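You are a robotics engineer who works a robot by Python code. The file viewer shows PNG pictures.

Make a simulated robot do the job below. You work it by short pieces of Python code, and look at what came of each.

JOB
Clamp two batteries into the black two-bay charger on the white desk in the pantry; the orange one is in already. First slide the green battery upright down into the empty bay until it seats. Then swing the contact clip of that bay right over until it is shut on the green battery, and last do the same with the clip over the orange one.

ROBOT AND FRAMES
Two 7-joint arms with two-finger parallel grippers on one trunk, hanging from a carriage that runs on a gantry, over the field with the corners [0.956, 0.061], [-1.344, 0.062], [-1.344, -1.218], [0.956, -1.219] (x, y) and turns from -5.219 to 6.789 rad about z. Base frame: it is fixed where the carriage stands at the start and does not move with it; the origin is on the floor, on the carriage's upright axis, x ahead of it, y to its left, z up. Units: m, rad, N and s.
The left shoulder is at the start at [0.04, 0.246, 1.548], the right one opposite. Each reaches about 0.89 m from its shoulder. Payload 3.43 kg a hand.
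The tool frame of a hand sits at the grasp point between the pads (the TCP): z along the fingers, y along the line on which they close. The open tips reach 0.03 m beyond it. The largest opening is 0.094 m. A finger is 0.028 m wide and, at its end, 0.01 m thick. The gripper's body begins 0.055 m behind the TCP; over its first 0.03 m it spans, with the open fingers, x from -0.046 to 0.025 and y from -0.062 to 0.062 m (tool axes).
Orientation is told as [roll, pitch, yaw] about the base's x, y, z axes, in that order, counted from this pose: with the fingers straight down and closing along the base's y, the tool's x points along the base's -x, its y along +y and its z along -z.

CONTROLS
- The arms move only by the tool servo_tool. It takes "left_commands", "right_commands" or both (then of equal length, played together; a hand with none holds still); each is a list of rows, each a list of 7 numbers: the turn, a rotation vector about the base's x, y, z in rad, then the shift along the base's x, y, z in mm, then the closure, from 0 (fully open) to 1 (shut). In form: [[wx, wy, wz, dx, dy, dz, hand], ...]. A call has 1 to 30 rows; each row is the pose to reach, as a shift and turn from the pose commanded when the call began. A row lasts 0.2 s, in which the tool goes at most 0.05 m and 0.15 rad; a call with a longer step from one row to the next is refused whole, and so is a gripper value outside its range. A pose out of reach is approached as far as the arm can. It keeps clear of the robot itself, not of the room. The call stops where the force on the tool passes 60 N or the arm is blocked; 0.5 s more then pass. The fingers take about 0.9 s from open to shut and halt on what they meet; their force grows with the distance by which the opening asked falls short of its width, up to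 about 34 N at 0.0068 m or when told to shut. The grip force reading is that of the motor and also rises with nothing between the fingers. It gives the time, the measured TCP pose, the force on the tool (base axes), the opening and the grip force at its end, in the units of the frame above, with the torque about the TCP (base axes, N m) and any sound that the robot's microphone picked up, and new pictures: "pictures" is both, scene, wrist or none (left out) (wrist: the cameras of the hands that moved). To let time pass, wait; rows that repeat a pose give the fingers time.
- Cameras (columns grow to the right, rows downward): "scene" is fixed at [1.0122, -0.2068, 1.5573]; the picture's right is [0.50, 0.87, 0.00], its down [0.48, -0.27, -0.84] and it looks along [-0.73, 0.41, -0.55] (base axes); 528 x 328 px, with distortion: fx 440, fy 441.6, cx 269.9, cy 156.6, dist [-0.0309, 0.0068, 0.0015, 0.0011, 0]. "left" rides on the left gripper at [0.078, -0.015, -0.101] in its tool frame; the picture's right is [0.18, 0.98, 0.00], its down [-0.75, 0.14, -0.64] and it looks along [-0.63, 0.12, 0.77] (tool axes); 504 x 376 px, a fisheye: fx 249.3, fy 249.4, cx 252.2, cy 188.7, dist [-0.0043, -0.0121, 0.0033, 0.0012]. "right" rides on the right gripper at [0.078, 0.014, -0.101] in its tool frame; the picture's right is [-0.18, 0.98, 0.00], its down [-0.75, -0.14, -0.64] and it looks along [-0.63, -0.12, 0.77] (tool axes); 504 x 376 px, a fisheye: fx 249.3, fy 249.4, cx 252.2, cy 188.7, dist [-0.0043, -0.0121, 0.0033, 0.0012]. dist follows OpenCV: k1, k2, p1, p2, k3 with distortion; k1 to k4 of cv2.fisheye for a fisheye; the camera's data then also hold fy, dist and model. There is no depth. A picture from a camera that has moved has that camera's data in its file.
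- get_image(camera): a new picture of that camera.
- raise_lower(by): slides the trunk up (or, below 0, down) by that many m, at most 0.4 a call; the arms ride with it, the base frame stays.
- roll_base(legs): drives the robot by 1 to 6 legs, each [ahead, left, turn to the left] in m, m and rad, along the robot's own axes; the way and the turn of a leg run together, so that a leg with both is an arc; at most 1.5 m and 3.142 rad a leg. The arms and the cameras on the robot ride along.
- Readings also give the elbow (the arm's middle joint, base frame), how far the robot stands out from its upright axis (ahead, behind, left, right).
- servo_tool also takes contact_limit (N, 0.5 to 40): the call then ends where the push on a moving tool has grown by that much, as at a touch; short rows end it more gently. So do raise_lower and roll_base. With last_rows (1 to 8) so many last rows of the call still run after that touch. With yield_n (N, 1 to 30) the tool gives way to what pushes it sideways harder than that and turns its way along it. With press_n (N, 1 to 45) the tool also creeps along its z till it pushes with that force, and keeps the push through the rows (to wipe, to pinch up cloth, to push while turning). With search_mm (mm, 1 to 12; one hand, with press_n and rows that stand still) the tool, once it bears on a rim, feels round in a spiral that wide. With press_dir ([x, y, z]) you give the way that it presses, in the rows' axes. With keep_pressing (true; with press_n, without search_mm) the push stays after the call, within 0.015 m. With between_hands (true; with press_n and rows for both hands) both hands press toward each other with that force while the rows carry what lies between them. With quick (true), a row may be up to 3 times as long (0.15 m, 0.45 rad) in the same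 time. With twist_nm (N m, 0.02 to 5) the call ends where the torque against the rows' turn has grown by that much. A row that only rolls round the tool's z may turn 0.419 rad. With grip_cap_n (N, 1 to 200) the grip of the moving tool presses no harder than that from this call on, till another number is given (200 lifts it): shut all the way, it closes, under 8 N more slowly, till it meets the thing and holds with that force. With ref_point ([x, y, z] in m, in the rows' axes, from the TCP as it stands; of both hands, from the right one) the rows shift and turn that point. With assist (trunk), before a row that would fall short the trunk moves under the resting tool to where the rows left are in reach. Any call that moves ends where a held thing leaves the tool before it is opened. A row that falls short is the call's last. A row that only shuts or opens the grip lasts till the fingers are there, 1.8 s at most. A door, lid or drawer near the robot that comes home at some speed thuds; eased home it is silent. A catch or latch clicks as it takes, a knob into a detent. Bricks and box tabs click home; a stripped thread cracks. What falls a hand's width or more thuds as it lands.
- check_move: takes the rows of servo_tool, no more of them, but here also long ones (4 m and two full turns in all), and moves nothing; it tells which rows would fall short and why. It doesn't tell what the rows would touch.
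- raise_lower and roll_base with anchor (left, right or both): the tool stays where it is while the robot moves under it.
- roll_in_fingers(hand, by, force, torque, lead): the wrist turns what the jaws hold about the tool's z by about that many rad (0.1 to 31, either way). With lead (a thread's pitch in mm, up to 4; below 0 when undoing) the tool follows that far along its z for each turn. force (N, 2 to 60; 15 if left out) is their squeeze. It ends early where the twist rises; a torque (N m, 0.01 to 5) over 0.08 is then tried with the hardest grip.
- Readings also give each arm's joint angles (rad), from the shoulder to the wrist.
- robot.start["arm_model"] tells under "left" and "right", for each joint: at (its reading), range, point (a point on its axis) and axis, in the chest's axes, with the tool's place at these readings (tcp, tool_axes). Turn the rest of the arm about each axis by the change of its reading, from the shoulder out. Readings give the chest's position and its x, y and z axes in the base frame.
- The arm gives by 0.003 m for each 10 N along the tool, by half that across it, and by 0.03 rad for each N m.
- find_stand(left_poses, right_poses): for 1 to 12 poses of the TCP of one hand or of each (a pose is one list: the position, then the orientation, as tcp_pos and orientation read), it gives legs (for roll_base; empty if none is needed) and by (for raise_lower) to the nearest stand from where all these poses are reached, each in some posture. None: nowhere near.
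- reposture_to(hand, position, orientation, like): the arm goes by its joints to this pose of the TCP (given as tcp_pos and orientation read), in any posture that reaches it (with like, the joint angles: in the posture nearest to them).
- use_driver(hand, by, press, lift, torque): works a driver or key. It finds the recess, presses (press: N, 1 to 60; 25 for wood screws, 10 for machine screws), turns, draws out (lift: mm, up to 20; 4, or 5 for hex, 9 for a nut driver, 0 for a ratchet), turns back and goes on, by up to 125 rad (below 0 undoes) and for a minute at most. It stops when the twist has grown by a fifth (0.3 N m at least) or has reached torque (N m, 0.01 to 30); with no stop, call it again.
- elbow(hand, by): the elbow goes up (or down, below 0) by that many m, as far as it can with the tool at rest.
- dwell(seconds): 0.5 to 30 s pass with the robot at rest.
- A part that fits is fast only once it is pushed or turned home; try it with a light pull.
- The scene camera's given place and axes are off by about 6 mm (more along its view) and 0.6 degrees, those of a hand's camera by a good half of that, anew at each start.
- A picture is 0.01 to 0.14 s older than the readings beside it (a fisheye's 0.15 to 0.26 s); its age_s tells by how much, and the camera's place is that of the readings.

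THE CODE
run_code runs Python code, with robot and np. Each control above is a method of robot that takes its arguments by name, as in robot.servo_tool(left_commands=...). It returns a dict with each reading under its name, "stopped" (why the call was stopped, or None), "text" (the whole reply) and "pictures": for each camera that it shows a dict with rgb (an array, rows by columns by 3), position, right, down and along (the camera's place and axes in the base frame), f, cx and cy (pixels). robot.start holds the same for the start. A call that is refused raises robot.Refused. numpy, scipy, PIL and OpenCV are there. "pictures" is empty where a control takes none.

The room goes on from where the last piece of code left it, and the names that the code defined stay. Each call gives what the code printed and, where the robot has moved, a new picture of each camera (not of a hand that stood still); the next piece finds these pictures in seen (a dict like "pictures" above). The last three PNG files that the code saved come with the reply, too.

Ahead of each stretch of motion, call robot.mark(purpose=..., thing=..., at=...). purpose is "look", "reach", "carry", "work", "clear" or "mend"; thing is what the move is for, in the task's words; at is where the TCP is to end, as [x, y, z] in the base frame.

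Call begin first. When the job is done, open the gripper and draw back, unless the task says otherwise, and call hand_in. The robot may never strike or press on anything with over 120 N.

Request:
begin()

```text
The code runs in /workdir/runs/start0.
t: 0.0
left_tcp_pos: [0.5111, 0.4231, 0.9996]
left_orientation: [0.0, 0.001, -0.002]
left_wrist_force: [0.0, 0.6, 0.2]
left_wrist_torque: [-0.02, -0.02, 0.02]
left_gripper_width: 0.0942
left_gripper_force: 0.0
left_joint angles: [0.325, 0.12, 0.342, 1.175, -0.012, -1.52, -0.349]
left_elbow: [0.1758, 0.2996, 1.2448]
right_tcp_pos: [0.6194, -0.1662, 1.2077]
right_orientation: [0.0, 0.0, -0.001]
right_wrist_force: [-0.4, 0.6, -0.6]
right_wrist_torque: [-0.01, 0.02, 0.02]
right_gripper_width: 0.0937
right_gripper_force: 0.2
right_joint angles: [0.686, -0.148, 0.082, 1.215, -0.48, -1.937, 0.483]
right_elbow: [0.2744, -0.1987, 1.3098]
trunk travel left (down, up): [-0.781, 0.0]
robot x, y, heading: [0.0014, 0.0035, -0.004]
stands out: [0.672, 0.094, 0.485, 0.311]
chest position: [-0.0001, -0.0001, 1.5479]
chest axes: [[1.0, 0.0, 0.0], [0.0, 1.0, 0.0], [0.0, 0.0, 1.0]]
at 0 s; pictures: scene, right, left
```

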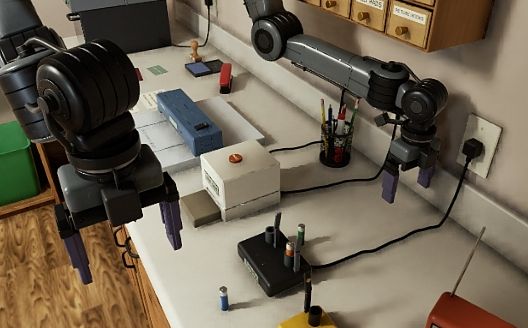

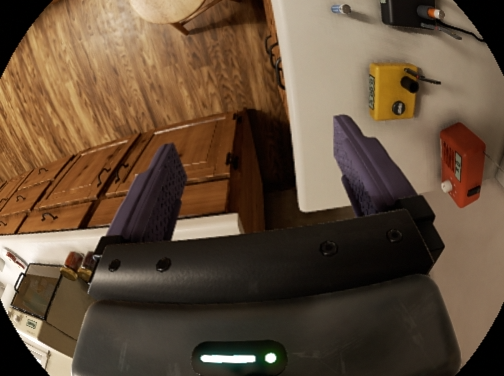

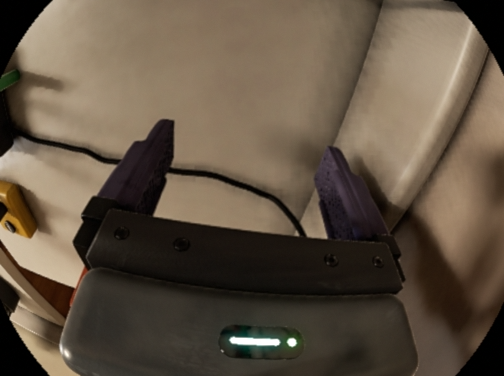

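```python
import cv2
from PIL import Image
S=robot.start
print(S.keys())
for k,p in S['pictures'].items():
    print(k,{a:b for a,b in p.items() if a!='rgb'})
print(S['arm_model'])
def crop(p,x0,y0,x1,y1,s,name):
    im=Image.fromarray(p['rgb'] if isinstance(p,dict) else p).crop((x0,y0,x1,y1)).resize((int((x1-x0)*s),int((y1-y0)*s)),Image.BICUBIC)
    im.save(name)
crop(S['pictures']['scene'],200,190,360,328,7,'a.png')
crop(S['pictures']['scene'],0,0,528,328,2.5,'b.png')
crop(S['pictures']['right'],310,0,504,140,6,'c.png')
```

```text
dict_keys(['stopped', 'text', 't', 'left_tcp_pos', 'left_orientation', 'left_wrist_force', 'left_wrist_torque', 'left_gripper_width', 'left_gripper_force', 'left_joint angles', 'left_elbow', 'right_tcp_pos', 'right_orientation', 'right_wrist_force', 'right_wrist_torque', 'right_gripper_width', 'right_gripper_force', 'right_joint angles', 'right_elbow', 'trunk travel left (down, up)', 'robot x, y, heading', 'stands out', 'chest position', 'chest axes', 'pictures', 'arm_model'])
scene {'position': array([ 1.0122, -0.2068,  1.5573]), 'right': array([0.4958, 0.8685, 0.    ]), 'down': array([ 0.4778, -0.2727, -0.8351]), 'along': array([-0.7252,  0.414 , -0.5501]), 'f': 440.0, 'cx': 269.9, 'cy': 156.6, 'fy': 441.6, 'dist': array([-0.0309,  0.0068,  0.0015,  0.0011,  0.    ]), 'model': 'radial', 'age_s': 0.022}
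right {'position': array([ 0.5419, -0.1527,  1.3085]), 'right': array([1.832e-01, 9.831e-01, 2.000e-04]), 'down': array([ 0.7538, -0.1407,  0.6419]), 'along': array([ 0.6311, -0.1174, -0.7668]), 'f': 249.3, 'cx': 252.2, 'cy': 188.7, 'fy': 249.4, 'dist': array([-0.0043, -0.0121,  0.0033,  0.0012]), 'model': 'fisheye', 'age_s': 0.238}
left {'position': array([0.4328, 0.4087, 1.1001]), 'right': array([-1.845e-01,  9.828e-01,  4.000e-04]), 'down': array([0.7542, 0.1413, 0.6413]), 'along': array([ 0.6302,  0.1186, -0.7673]), 'f': 249.3, 'cx': 252.2, 'cy': 188.7, 'fy': 249.4, 'dist': array([-0.0043, -0.0121,  0.0033,  0.0012]), 'model': 'fisheye', 'age_s': 0.227}
{'left': {'at': [0.32411, 0.12025, 0.34121, 1.17443, -0.01152, -1.51948, -0.34959], 'range': [[-1.15192, 2.96706], [-0.40143, 2.56563], [-2.56563, 2.56563], [0.03491, 2.51327], [-1.46608, 1.46608], [-2.00713, 2.00713], [-3.00197, 3.00197]], 'point': [[0.04, 0.1732, 0.0], [0.04, 0.2462, 0.0], [0.0721, 0.2584, -0.0956], [0.1747, 0.2972, -0.3082], [0.4376, 0.3965, -0.354], [0.5109, 0.4233, -0.358], [0.5109, 0.4233, -0.413]], 'axis': [[0.0, -1.0, 0.0], [0.9479, 0.0, 0.3185], [-0.3162, -0.12, 0.9411], [0.3532, -0.9355, -0.0006], [0.0482, 0.0176, 0.9987], [0.3425, -0.9395, 0.0], [0.0, 0.0, 1.0]], 'slides': [False, False, False, False, False, False, False], 'tcp': [0.5109, 0.4233, -0.548], 'tool_axes': [[-1.0, 0.0, 0.0], [0.0, 1.0, 0.0], [0.0, 0.0, -1.0]]}, 'right': {'at': [0.68679, -0.14835, 0.08133, 1.21562, -0.47997, -1.93697, 0.48363], 'range': [[-1.15192, 2.96706], [-0.40143, 2.56563], [-2.56563, 2.56563], [0.03491, 2.51327], [-1.46608, 1.46608], [-2.00713, 2.00713], [-3.00197, 3.00197]], 'point': [[0.04, -0.1732, 0.0], [0.04, -0.2462, 0.0], [0.1037, -0.2312, -0.0777], [0.2768, -0.1986, -0.2396], [0.555, -0.2001, -0.1789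], [0.6196, -0.1662, -0.1509], [0.6196, -0.1662, -0.2059]], 'axis': [[0.0, -1.0, 0.0], [-0.7733, 0.0, -0.634], [0.6271, 0.1479, -0.7648], [0.0307, -0.9857, -0.1654], [0.3172, 0.1665, -0.9336], [0.4649, -0.8854, 0.0], [0.0002, 0.0001, -1.0]], 'slides': [False, False, False, False, False, False, False], 'tcp': [0.6196, -0.1662, -0.3409], 'tool_axes': [[-1.0, 0.0, -0.0002], [0.0, 1.0, 0.0001], [0.0002, 0.0001, -1.0]]}}
at 0 s; pictures: a.png, b.png, c.png
```

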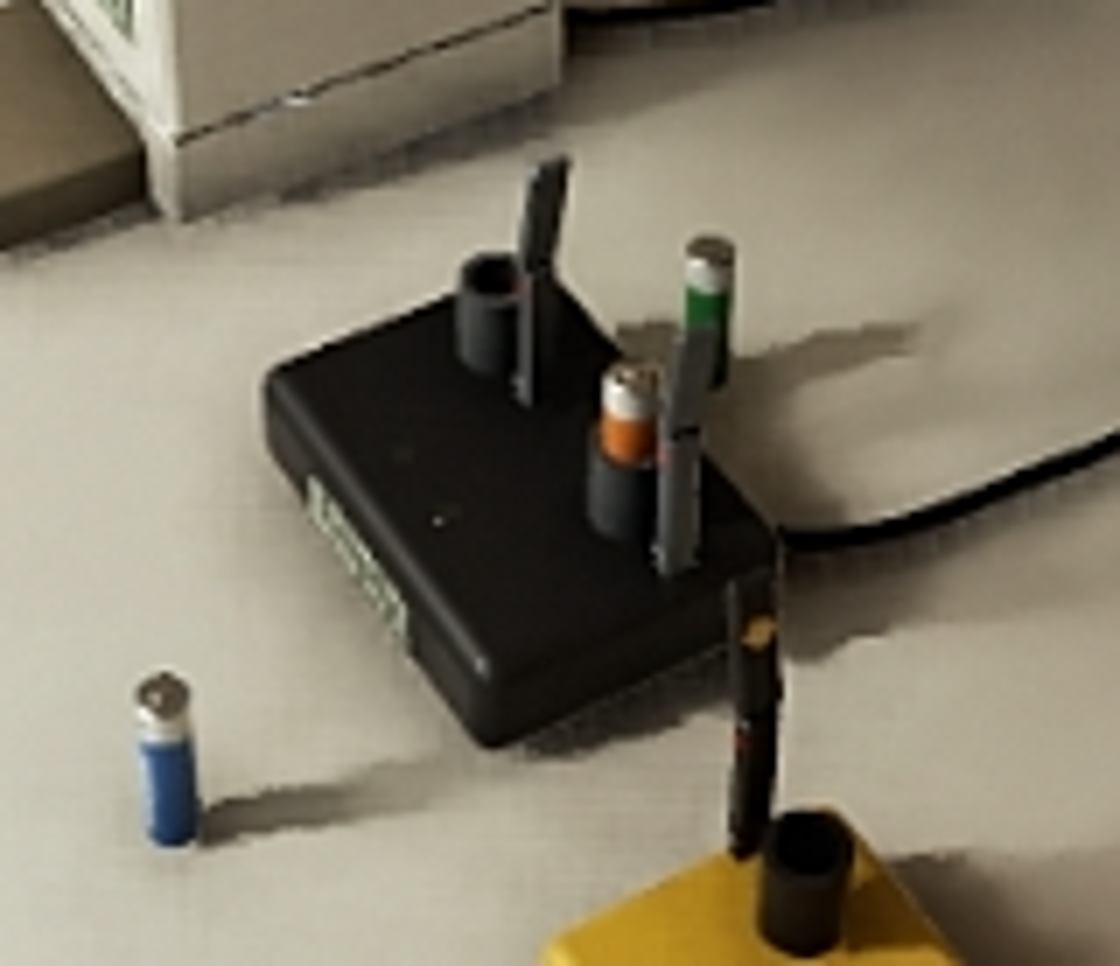

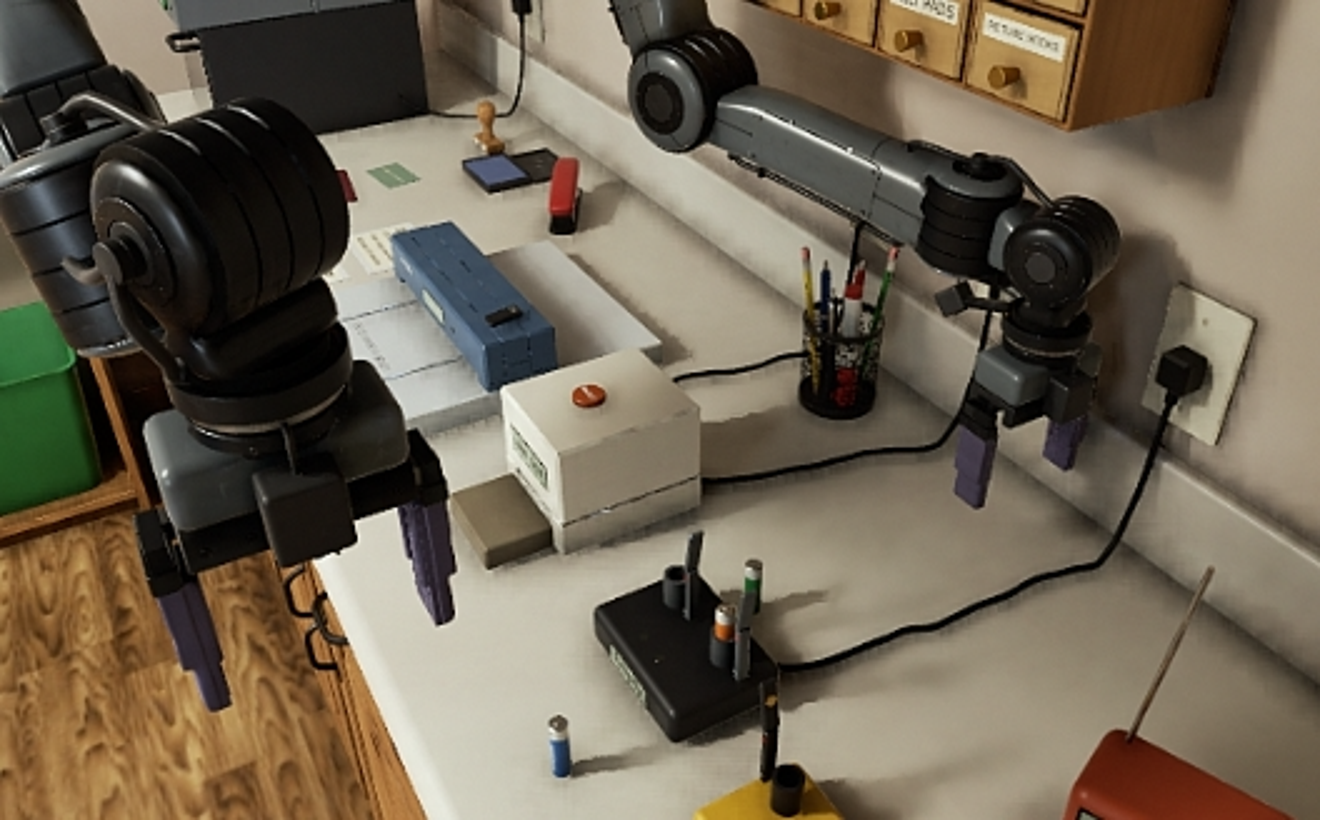

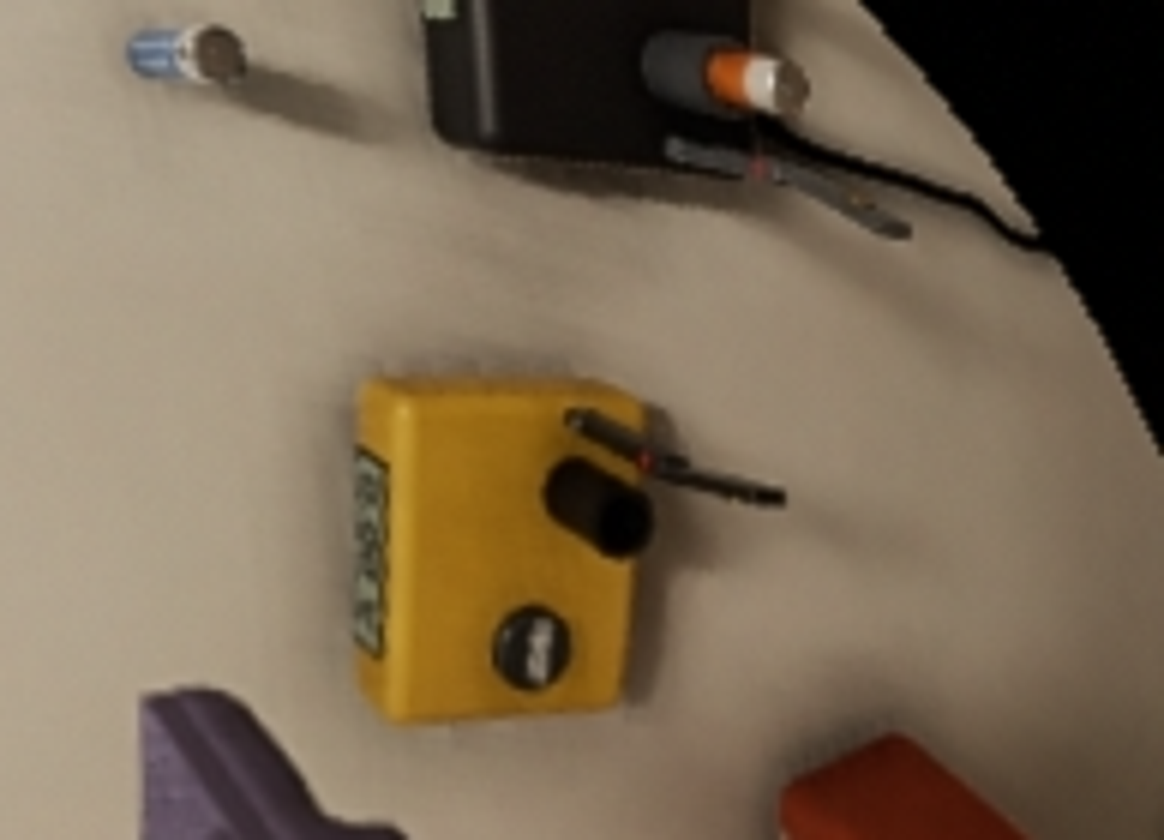

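```python
def KD(p):
    return np.array([[p['f'],0,p['cx']],[0,p.get('fy',p['f']),p['cy']],[0,0,1.]]),np.array(p['dist'],float)
def Rc(p): return np.array([p['right'],p['down'],p['along']],float)
def ray(p,u,v):
    K,D=KD(p); pt=np.array([[[u,v]]],float)
    n=(cv2.fisheye.undistortPoints(pt,K,D) if p['model']=='fisheye' else cv2.undistortPoints(pt,K,D))[0,0]
    d=Rc(p).T@np.array([n[0],n[1],1.]); return np.array(p['position'],float),d/np.linalg.norm(d)
def proj(p,P):
    P=np.atleast_2d(np.array(P,float)); K,D=KD(p)
    c=(P-p['position'])@Rc(p).T
    if p['model']=='fisheye':
        r=np.hypot(c[:,0],c[:,1]); th=np.arctan2(r,c[:,2]); td=th*(1+D[0]*th**2+D[1]*th**4+D[2]*th**6+D[3]*th**8)
        return np.c_[K[0,0]*td*c[:,0]/r+K[0,2],K[1,1]*td*c[:,1]/r+K[1,2]]
    return cv2.projectPoints(c,np.zeros(3),np.zeros(3),K,D)[0][:,0]
def tri(*obs):
    A=np.zeros((3,3));b=np.zeros(3);rs=[]
    for p,u,v in obs:
        o,d=ray(p,u,v);M=np.eye(3)-np.outer(d,d);A+=M;b+=M@o;rs.append((o,M))
    X=np.linalg.solve(A,b); return X.round(4),[round(float(np.linalg.norm(M@(X-o))),4) for o,M in rs]
def onz(p,u,v,z):
    o,d=ray(p,u,v); return (o+d*(z-o[2])/d[2]).round(4)
sc=S['pictures']['scene'];r0=S['pictures']['right'];l0=S['pictures']['left']
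def A(x,y): return (sc,200+x/7-.5,190+y/7-.5)
def C(x,y): return (r0,310+x/6-.5,y/6-.5)
print('blue top',tri(A(163,690),C(220,53)))
print('blue bot',tri(A(172,832),C(148,54)))
print('orange top',tri(A(632,378),C(790,87)))
print('clip O hinge',tri(A(664,455),C(760,168)))
print('clip O tip',tri(A(700,328),C(900,232)))
print('post O base',tri(A(677,570),C(680,150)))
print('yellow bay',tri(A(808,838),C(622,525)))
print('corner top',tri(A(484,668),C(490,135)))
crop(l0,0,30,120,260,5,'a.png')
```

```text
blue top (array([ 0.5429, -0.0292,  0.968 ]), [0.0011, 0.0011])
blue bot (array([ 0.5431, -0.03  ,  0.9161]), [0.0014, 0.0014])
orange top (array([0.5384, 0.1053, 1.003 ]), [0.0019, 0.0019])
clip O hinge (array([0.5601, 0.101 , 0.9966]), [0.0013, 0.0013])
clip O tip (array([0.5664, 0.1056, 1.0428]), [0.0016, 0.0016])
post O base (array([0.5608, 0.1065, 0.9538]), [0.0019, 0.0019])
yellow bay (array([0.6602, 0.0759, 0.977 ]), [0.0003, 0.0003])
corner top (array([0.5619, 0.0487, 0.9505]), [0.0013, 0.0013])
at 0 s; pictures: a.png
```

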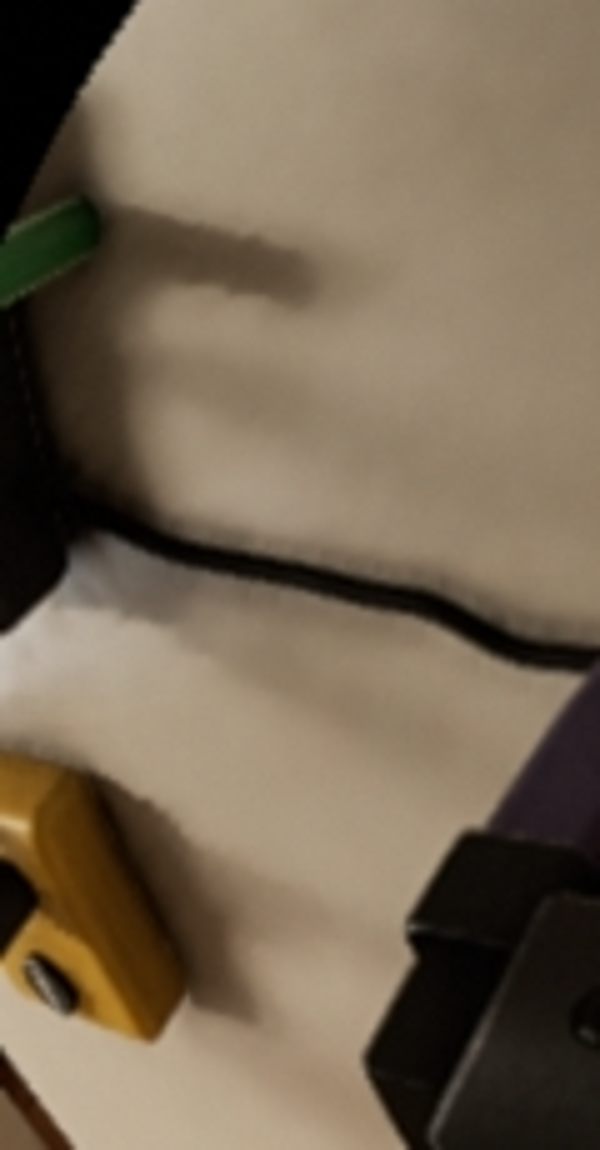

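```python
print('green top',onz(*A(711,248),0.968))
print('green bot',onz(l0,83/5,30+226/5,0.917), tri(A(712,385),(l0,83/5,30+226/5)))
for z in (0.975,0.98,0.985): print('bay',onz(*A(490,272),z))
print('bay base',onz(*A(492,358),0.952), 'O bay base', onz(*A(622,523),0.952), 'O rim',onz(*A(627,445),0.98))
print('hinge G',onz(*A(522,285),0.997),'tip',onz(*A(556,160),1.043),'post',onz(*A(527,400),0.953))
for c in [(272,378),(484,668),(775,535),(545,262)]: print(onz(*A(*c),0.951))
print('sharpener', onz(*A(178,218),0.917), onz(*A(562,95),0.917), onz(sc,560/2.5,455/2.5,1.0))
print('pen cup',onz(sc,838/2.5,400/2.5,0.917))
print('backsplash',onz(sc,1000/2.5,455/2.5,0.917),onz(sc,1300/2.5,680/2.5,0.917))
print('desk edge',onz(sc,320/2.5,580/2.5,0.917),onz(sc,420/2.5,780/2.5,0.917))
print(S['text'])
```

```text
green top [0.4777 0.1691 0.968 ]
green bot [0.482 0.18  0.917] (array([0.4809, 0.1728, 0.9135]), [0.0029, 0.0029])
bay [0.462  0.1064 0.975 ]
bay [0.4667 0.1037 0.98  ]
bay [0.4714 0.101  0.985 ]
bay base [0.4706 0.1021 0.952 ] O bay base [0.5401 0.1015 0.952 ] O rim [0.54   0.1023 0.98  ]
hinge G [0.4913 0.0994 0.997 ] tip [0.4985 0.105  1.043 ] post [0.4903 0.1019 0.953 ]
[0.4465 0.046  0.951 ]
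[0.563  0.0471 0.951 ]
[0.5626 0.1344 0.951 ]
[0.4435 0.1352 0.951 ]
sharpener [0.3382 0.0656 0.917 ] [0.346  0.1995 0.917 ] [0.3139 0.0798 1.    ]
pen cup [0.2667 0.4155 0.917 ]
backsplash [0.4224 0.495  0.917 ] [0.75   0.4919 0.917 ]
desk edge [ 0.2695 -0.1275  0.917 ] [ 0.5032 -0.1194  0.917 ]
t: 0.0
left_tcp_pos: [0.5111, 0.4231, 0.9996]
left_orientation: [0.0, 0.001, -0.002]
left_wrist_force: [0.0, 0.6, 0.2]
left_wrist_torque: [-0.02, -0.02, 0.02]
left_gripper_width: 0.0942
left_gripper_force: 0.0
left_joint angles: [0.325, 0.12, 0.342, 1.175, -0.012, -1.52, -0.349]
left_elbow: [0.1758, 0.2996, 1.2448]
right_tcp_pos: [0.6194, -0.1662, 1.2077]
right_orientation: [0.0, 0.0, -0.001]
right_wrist_force: [-0.4, 0.6, -0.6]
right_wrist_torque: [-0.01, 0.02, 0.02]
right_gripper_width: 0.0937
right_gripper_force: 0.2
right_joint angles: [0.686, -0.148, 0.082, 1.215, -0.48, -1.937, 0.483]
right_elbow: [0.2744, -0.1987, 1.3098]
trunk travel left (down, up): [-0.781, 0.0]
robot x, y, heading: [0.0014, 0.0035, -0.004]
stands out: [0.672, 0.094, 0.485, 0.311]
chest position: [-0.0001, -0.0001, 1.5479]
chest axes: [[1.0, 0.0, 0.0], [0.0, 1.0, 0.0], [0.0, 0.0, 1.0]]
at 0 s; pictures: none, as the robot has not moved
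```

```python
from scipy.spatial.transform import Rotation as Rot
from scipy.interpolate import CubicSpline, PchipInterpolator
def ony(p,u,v,y):
    o,d=ray(p,u,v); return (o+d*(y-o[1])/d[1]).round(4)
b=ony(sc,1212/2.5,95/2.5,0.515);print(b, onz(sc,1067/2.5,130/2.5,b[2]),onz(sc,745/2.5,0,b[2]))
def clos(w): return float(np.clip(1-w/0.094,0,1))
cmd={'p':np.array(S['left_tcp_pos']),'yaw':0.0,'g':0.0}
def path(wps,n,ease=True):
    # wps: list of (x,y,z,yaw,closure); smooth path from the commanded pose
    W=np.array([[*cmd['p'],cmd['yaw'],cmd['g']]]+[list(w) for w in wps],float)
    d=np.linalg.norm(np.diff(W[:,:3],axis=0),axis=1)+1e-4
    s=np.r_[0,np.cumsum(d)];s/=s[-1]
    f=PchipInterpolator(s,W,axis=0)
    t=np.arange(1,n+1)/n
    if ease: t=0.5-0.5*np.cos(np.pi*t)
    Q=f(t)
    return [[0,0,float(q[3]-cmd['yaw']),*[float(x) for x in (q[:3]-cmd['p'])*1000],float(np.clip(q[4],0,1))] for q in Q],Q[-1]
def go(wps,n,ease=True,**kw):
    rows,q=path(wps,n,ease)
    r=robot.servo_tool(left_commands=rows,**kw)
    cmd['p']=q[:3].copy();cmd['yaw']=q[3];cmd['g']=q[4]
    if r['stopped']: cmd['p']=np.array(r['left_tcp_pos'])
    print(r['text']); return r
rows,q=path([(0.492,0.29,1.03,-0.3,0.3),(0.480,0.176,1.025,-0.6,clos(0.04))],12)
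print(robot.check_move(left_commands=rows)['text'])
```

```text
[0.5308 0.515  1.3024] [0.5318 0.3671 1.3024] [0.1396 0.3658 1.3024]
every row is in reach
at 0 s; pictures: scene
```

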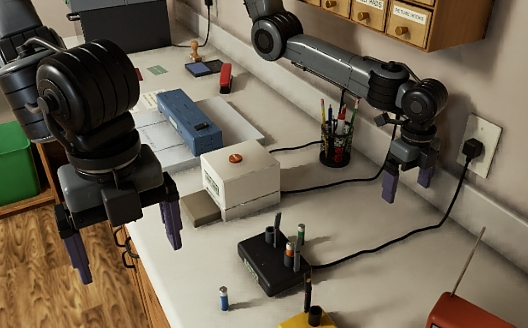

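```python
robot.mark(purpose="reach",thing="green battery",at=[0.480,0.176,1.025])
r=go([(0.492,0.29,1.018,-0.3,0.3),(0.480,0.176,1.025,-0.6,clos(0.04))],12,pictures='both')
l1=robot.get_image(camera='left')['pictures']['left']; s1=r['pictures']['scene']
crop(l1,60,20,360,260,4,'a.png')
crop(s1,200,130,380,328,5,'b.png')
```

```text
t: 2.9
left_tcp_pos: [0.4786, 0.1764, 1.0255]
left_orientation: [-0.001, 0.003, -0.603]
left_wrist_force: [0.0, 0.0, 0.3]
left_wrist_torque: [-0.04, 0.03, 0.0]
left_gripper_width: 0.0409
left_gripper_force: 0.0
left_joint angles: [0.154, -0.03, -0.126, 1.492, -0.126, -1.651, -0.349]
left_elbow: [0.1231, 0.233, 1.2174]
right_tcp_pos: [0.6194, -0.1662, 1.2077]
right_orientation: [0.0, 0.0, -0.001]
right_wrist_force: [-0.8, 0.1, -0.2]
right_wrist_torque: [-0.02, -0.01, 0.02]
right_gripper_width: 0.0937
right_gripper_force: 0.1
right_joint angles: [0.686, -0.148, 0.082, 1.215, -0.48, -1.937, 0.483]
right_elbow: [0.2744, -0.1987, 1.3098]
left joints allow a turn about the tool's z of: [3.665, -4.538]
trunk travel left (down, up): [-0.781, 0.0]
robot x, y, heading: [0.0014, 0.0035, -0.004]
stands out: [0.672, 0.094, 0.305, 0.311]
chest position: [-0.0001, -0.0001, 1.5479]
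chest axes: [[1.0, 0.0, 0.0], [0.0, 1.0, 0.0], [0.0, 0.0, 1.0]]
at 3 s; pictures: scene, left, a.png, b.png
```

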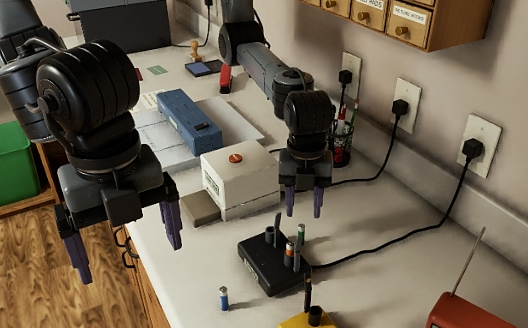

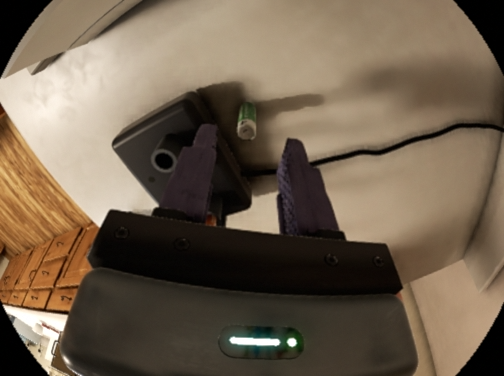

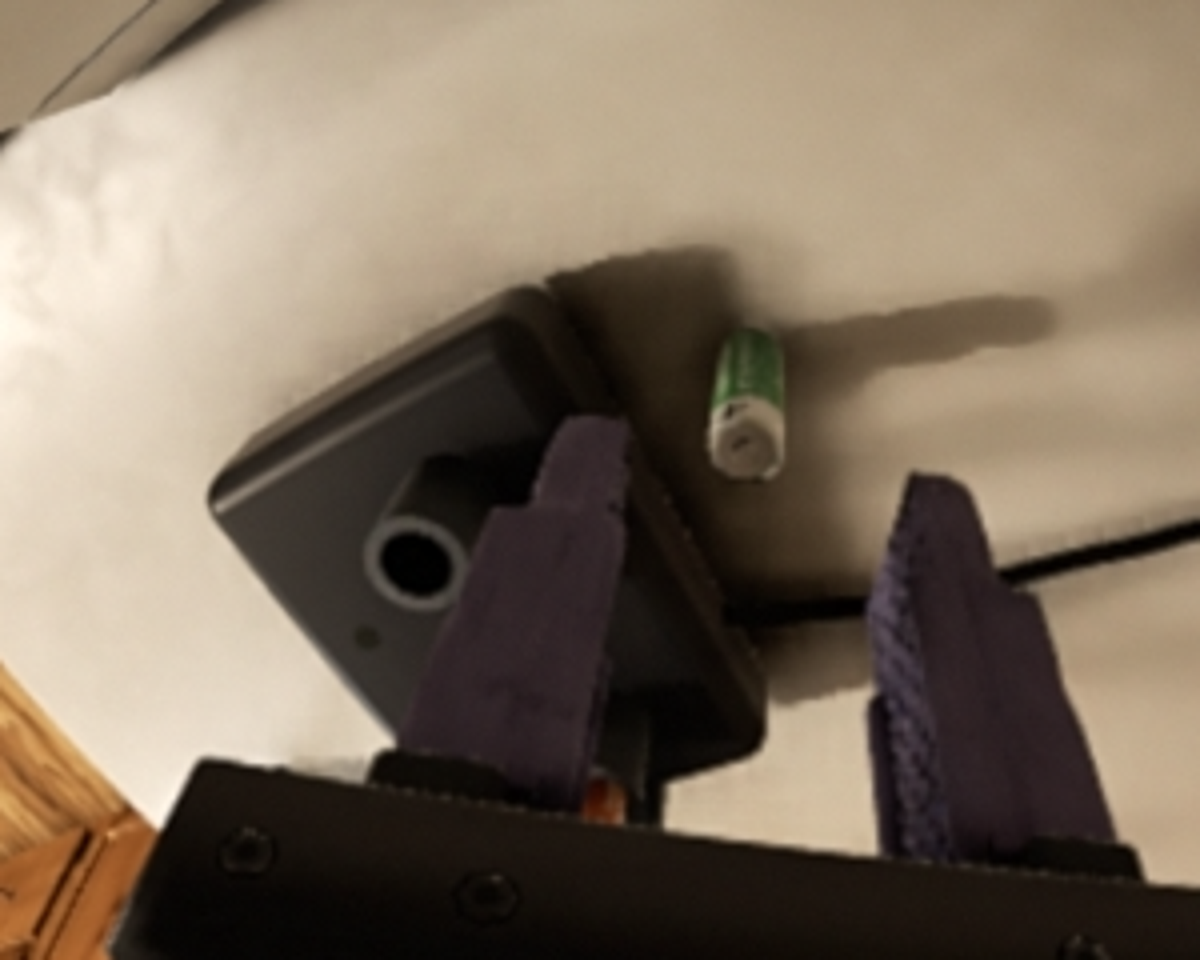

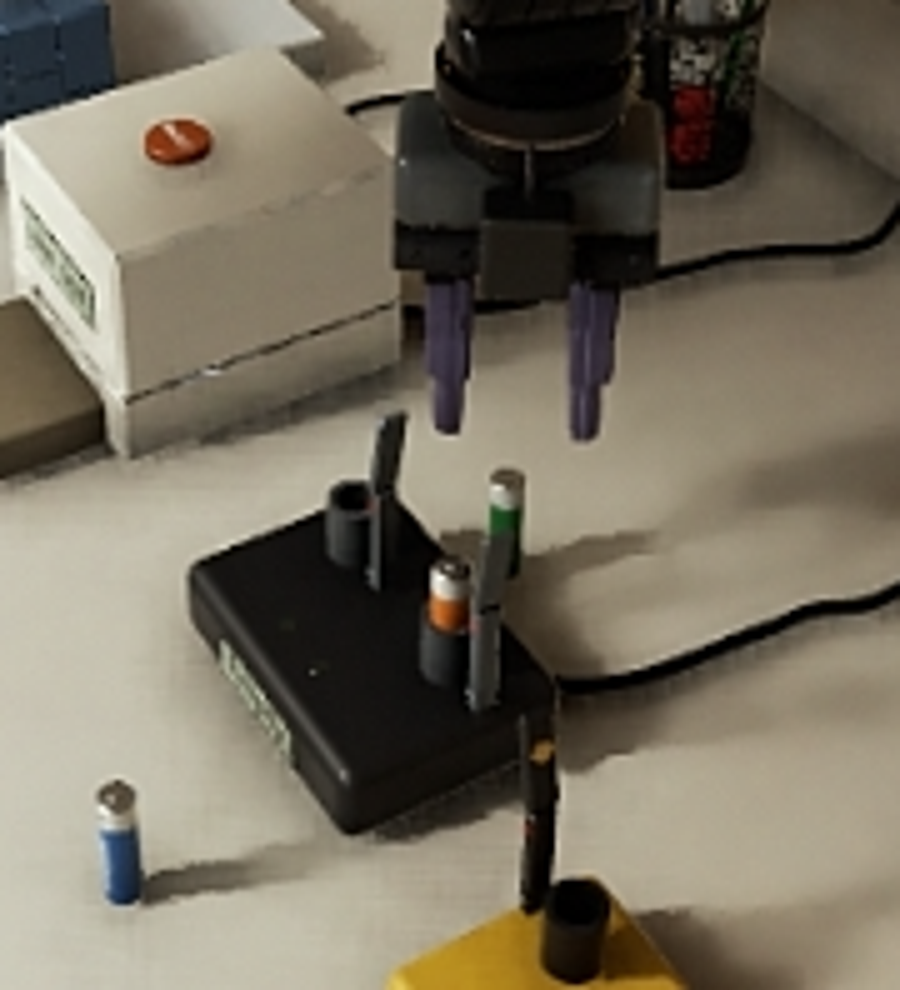

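```python
def toolR(r,h='left'): return Rot.from_euler('xyz',r[h+'_orientation']).as_matrix()@np.diag([-1,1,-1.])
def tpt(r,v,h='left'): return np.array(r[h+'_tcp_pos'])+np.atleast_2d(v)@toolR(r,h).T
def avg(cam,n=6):
    ps=[robot.get_image(camera=cam)['pictures'][cam] for _ in range(n)]
    p=dict(ps[-1]);p['rgb']=np.mean([q['rgb'] for q in ps],axis=0).round().astype(np.uint8);return p
def over(p,box,s,name,polys=(),gamma=1.0):
    x0,y0,x1,y1=box
    a=(255*(p['rgb']/255.)**gamma).astype(np.uint8)
    im=np.array(Image.fromarray(a).crop(box).resize((int((x1-x0)*s),int((y1-y0)*s)),Image.BICUBIC))
    for P in polys:
        uv=(proj(p,P)+.5-[x0,y0])*s
        if len(uv)==1: cv2.circle(im,tuple(int(x) for x in uv[0]),3,(255,0,0),-1)
        else: cv2.polylines(im,[uv.round().astype(np.int32)],False,(0,255,255),1,cv2.LINE_AA)
    Image.fromarray(im).save(name)
def circ(c,rad): 
    t=np.linspace(0,2*np.pi,40);return np.array(c)+rad*np.c_[np.cos(t),np.sin(t),0*t]
def fingers(r):
    w=r['left_gripper_width']/2;o=[]
    for s in(-1,1):
        o.append(tpt(r,[[.014,s*w,.03],[.014,s*(w+.01),.03],[-.014,s*(w+.01),.03],[-.014,s*w,.03],[.014,s*w,.03],[.014,s*w,0],[-.014,s*w,0],[-.014,s*w,.03]]))
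        o.append(tpt(r,[[0,s*w,.03],[0,s*w,0],[0,s*w,-.03]]))
    return o
r1=r
def L1(x,y): return (l1,60+x/4-.5,20+y/4-.5)
def S1(x,y): return (s1,200+x/5-.5,130+y/5-.5)
print('green top',tri(L1(745,447),S1(507,477)))
print('green bot',tri(L1(752,350),(l0,83/5,30+226/5)))
print('bay',tri(L1(416,563),A(492,272)))
print('led',tri(L1(367,636),A(402,452)))
g=tri(L1(745,447),S1(507,477))[0];by=tri(L1(416,563),A(492,272))[0]
polys=fingers(r)+[circ(g,.00725),circ(g-[0,0,.05],.00725),circ(by,.008),circ(by,.011),circ(by-[0,0,.03],.011)]
over(l1,(130,80,340,240),6,'a.png',polys,0.7)
over(s1,(250,170,340,280),9,'b.png',polys,0.7)
```

```text
green top (array([0.4764, 0.1717, 0.9659]), [0.0017, 0.0017])
green bot (array([0.482 , 0.1721, 0.91  ]), [0.0018, 0.0018])
bay (array([0.4661, 0.1078, 0.9765]), [0.0029, 0.0029])
led (array([0.4891, 0.0662, 0.9492]), [0.0024, 0.0024])
at 3 s; pictures: a.png, b.png
```

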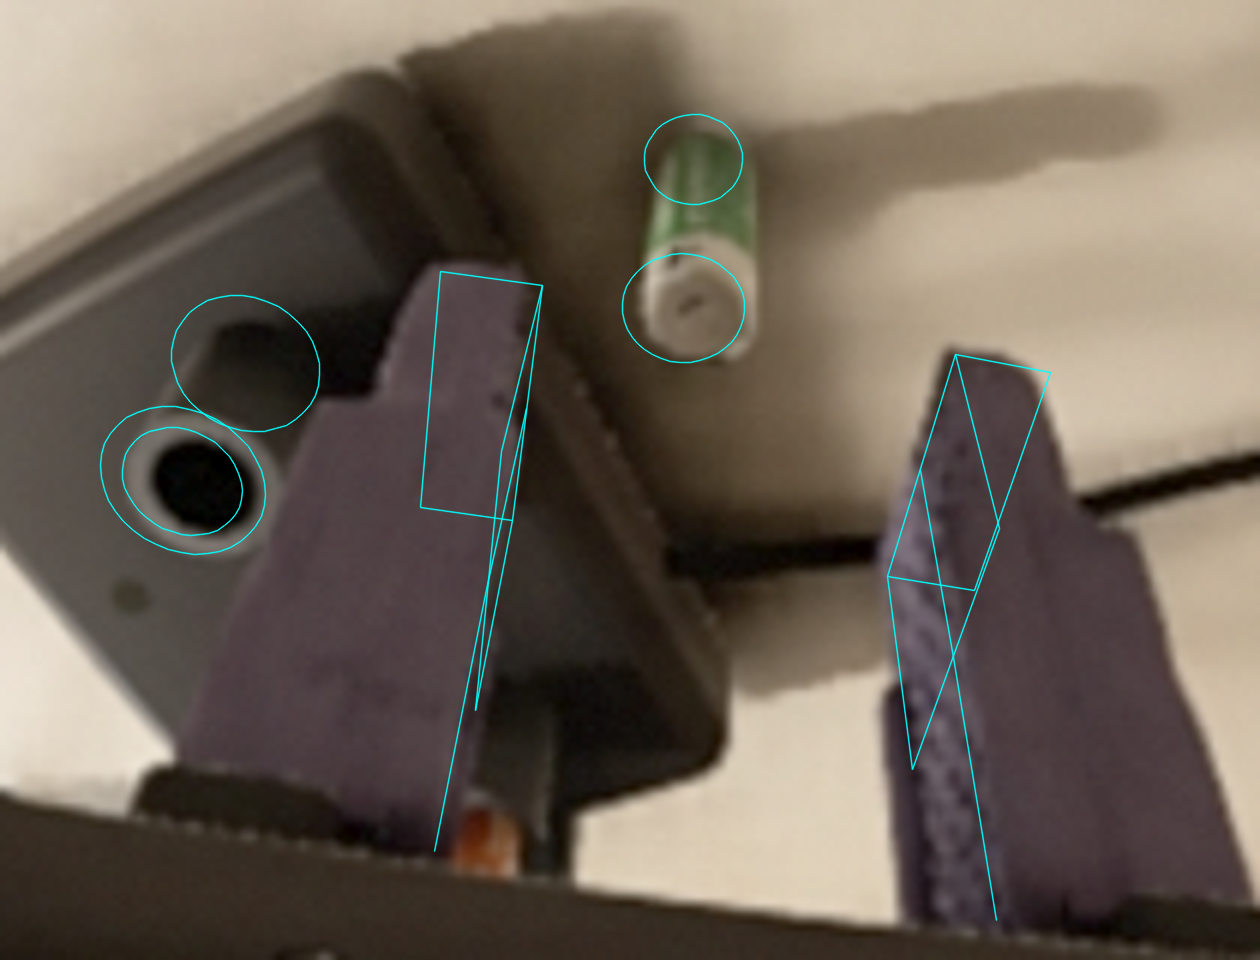

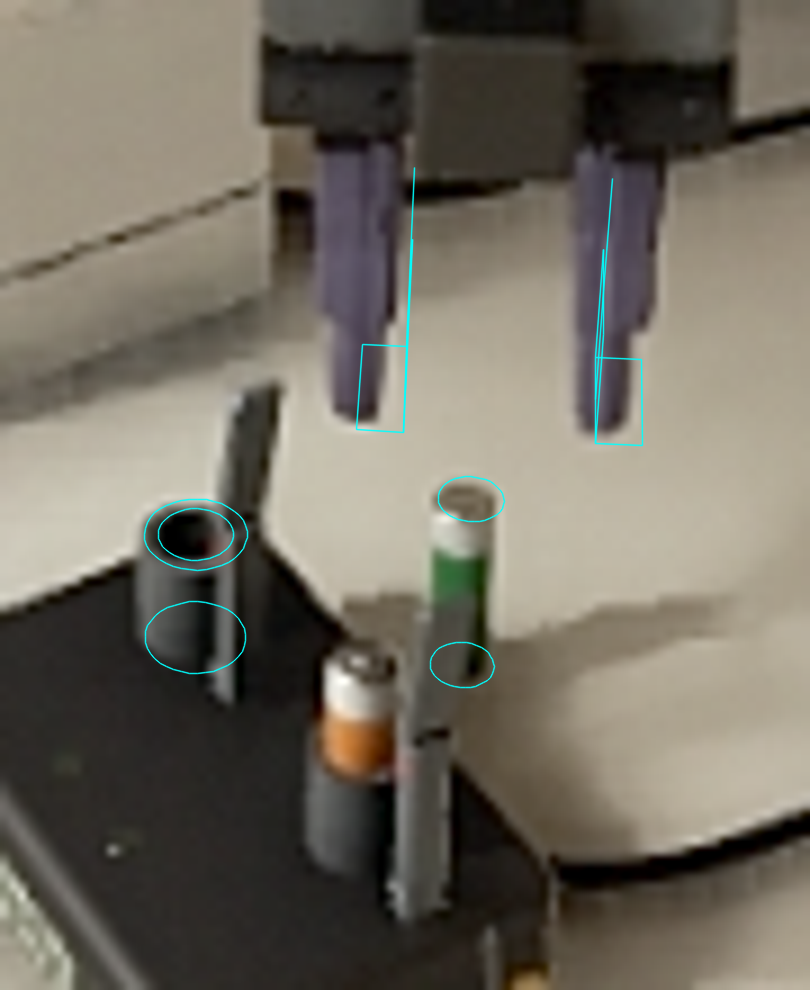

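```python
def fix(p,du,dv):
    q=dict(p);q['cx']=p['cx']+du;q['cy']=p['cy']+dv;return q
l1a=avg('left',8);s1a=avg('scene',8)
l1c=fix(l1a,-2,-1.5);s1c=fix(s1a,-2.2,-0.7)
def La(x,y): return (l1c,130+x/6-.5,80+y/6-.5)
def Sa(x,y): return (s1c,250+x/9-.5,170+y/9-.5)
g,e=tri(La(698,305),Sa(464,498));print(g,e)
by,e=tri(La(203,485),Sa(186,533));print(by,e)
print('led',tri(La(130,596),Sa(67,762)))
polys=[circ(g,.007),circ(g-[0,0,.05],.007),circ(by,.0075),circ(by,.0105),circ(by-[0,0,.03],.0105)]
over(l1c,(135,90,275,190),9,'a.png',polys,0.7)
over(s1c,(250,200,330,280),11,'b.png',polys,0.7)
over(s1c,(250,200,330,280),11,'c.png',[],0.6)
```

```text
[0.4787 0.174  0.965 ] [0.0002, 0.0002]
[0.4692 0.1097 0.9761] [0.001, 0.001]
led (array([0.4922, 0.068 , 0.9495]), [0.0012, 0.0012])
at 3 s; pictures: a.png, b.png, c.png
```

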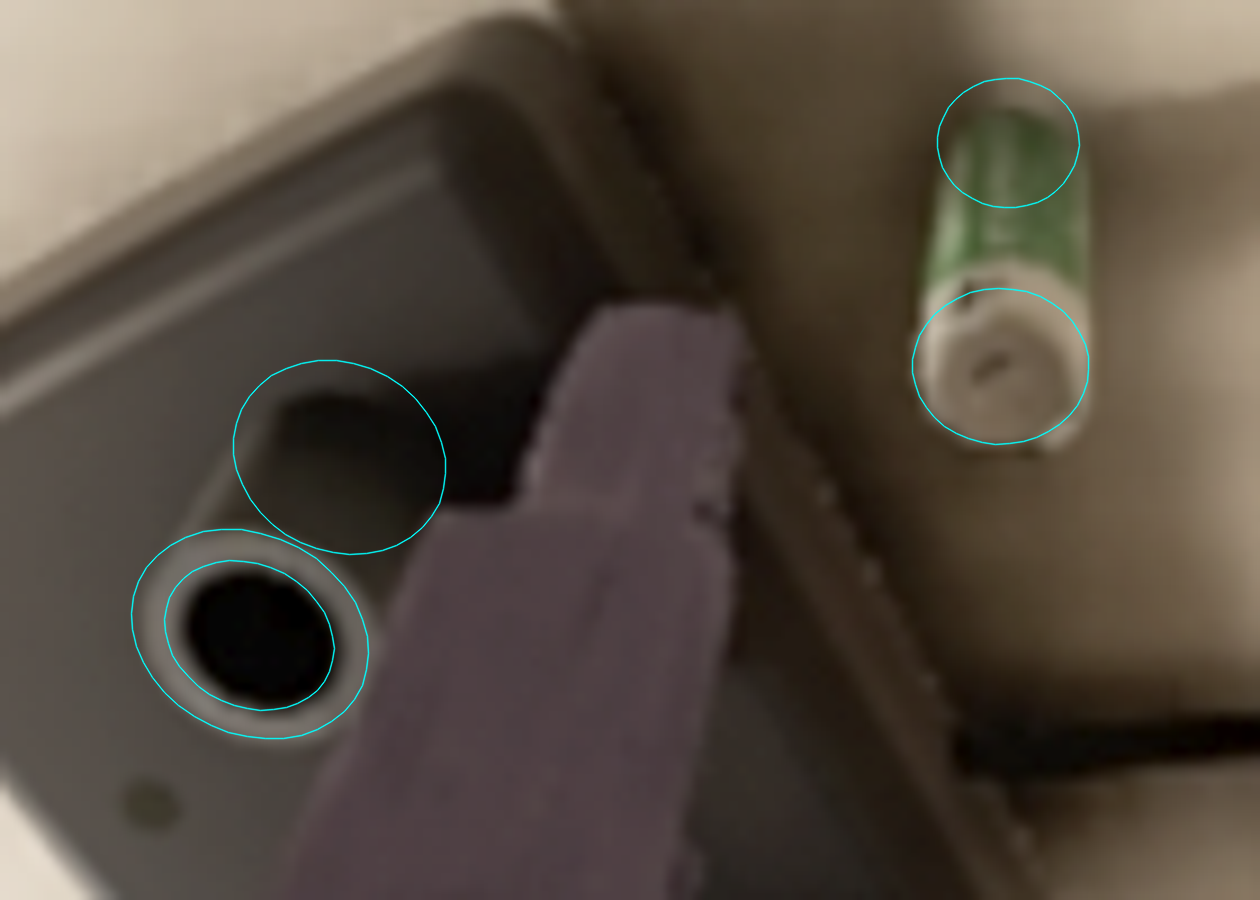

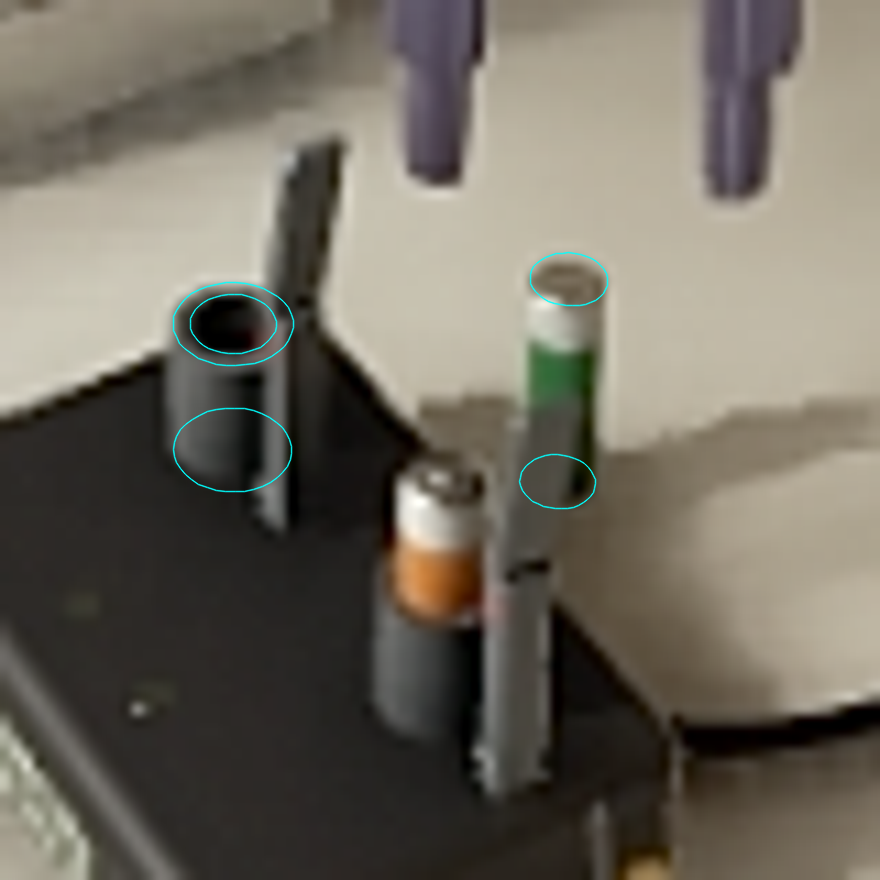

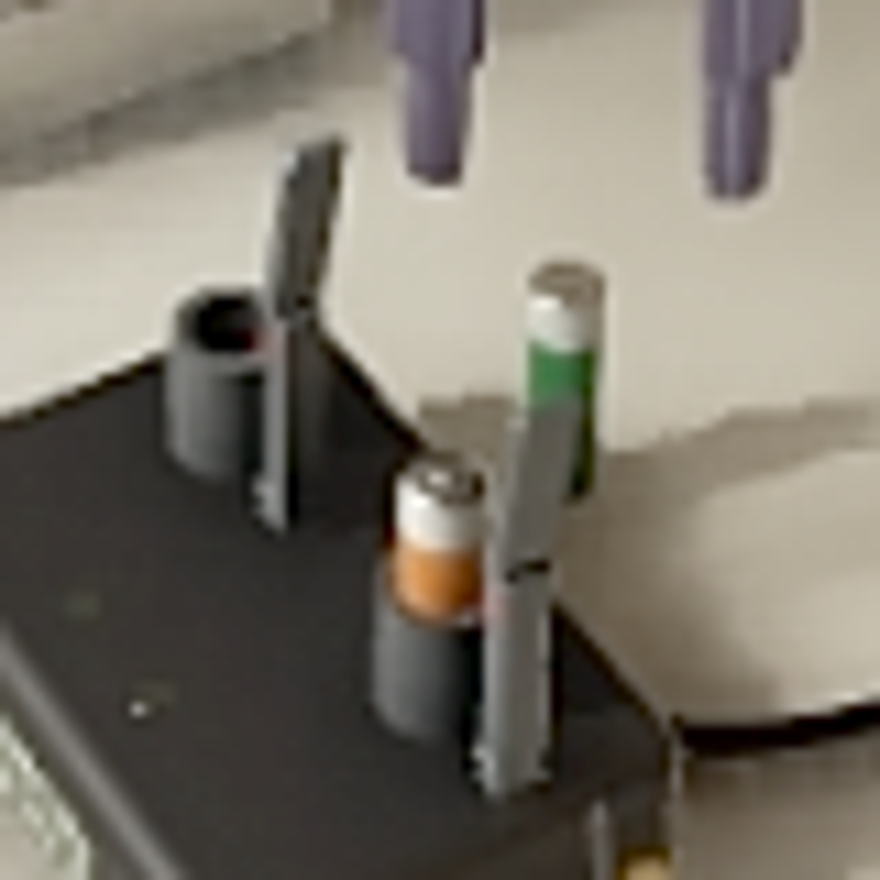

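```python
robot.mark(purpose="reach",thing="green battery",at=[0.479,0.174,0.978])
r=go([(0.480,0.1738,0.9778,-0.6,clos(0.029))],6,pictures='both')
r2=r
l2=avg('left',6);s2=avg('scene',6)
l2c=fix(l2,-2,-1.5);s2c=fix(s2,-2.2,-0.7)
over(l2c,(90,100,330,280),5,'a.png',polys+fingers(r),0.7)
over(s2c,(250,190,340,280),10,'b.png',polys+fingers(r),0.7)
```

```text
t: 4.6
left_tcp_pos: [0.4799, 0.1735, 0.978]
left_orientation: [-0.003, 0.004, -0.603]
left_wrist_force: [-0.9, 0.0, -0.3]
left_wrist_torque: [-0.01, -0.03, 0.01]
left_gripper_width: 0.0285
left_gripper_force: 0.0
left_joint angles: [0.171, -0.019, -0.147, 1.344, -0.117, -1.518, -0.337]
left_elbow: [0.1308, 0.2333, 1.2208]
right_tcp_pos: [0.6194, -0.1662, 1.2077]
right_orientation: [0.0, 0.0, -0.001]
right_wrist_force: [-0.5, -0.3, 0.1]
right_wrist_torque: [0.02, -0.06, -0.01]
right_gripper_width: 0.0937
right_gripper_force: 0.1
right_joint angles: [0.686, -0.148, 0.082, 1.215, -0.48, -1.937, 0.483]
right_elbow: [0.2744, -0.1987, 1.3098]
left joints allow a turn about the tool's z of: [5.061, -2.269]
trunk travel left (down, up): [-0.781, 0.0]
robot x, y, heading: [0.0014, 0.0035, -0.004]
stands out: [0.672, 0.094, 0.305, 0.311]
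chest position: [-0.0001, -0.0001, 1.5479]
chest axes: [[1.0, 0.0, 0.0], [0.0, 1.0, 0.0], [0.0, 0.0, 1.0]]
at 5 s; pictures: scene, left, a.png, b.png
```

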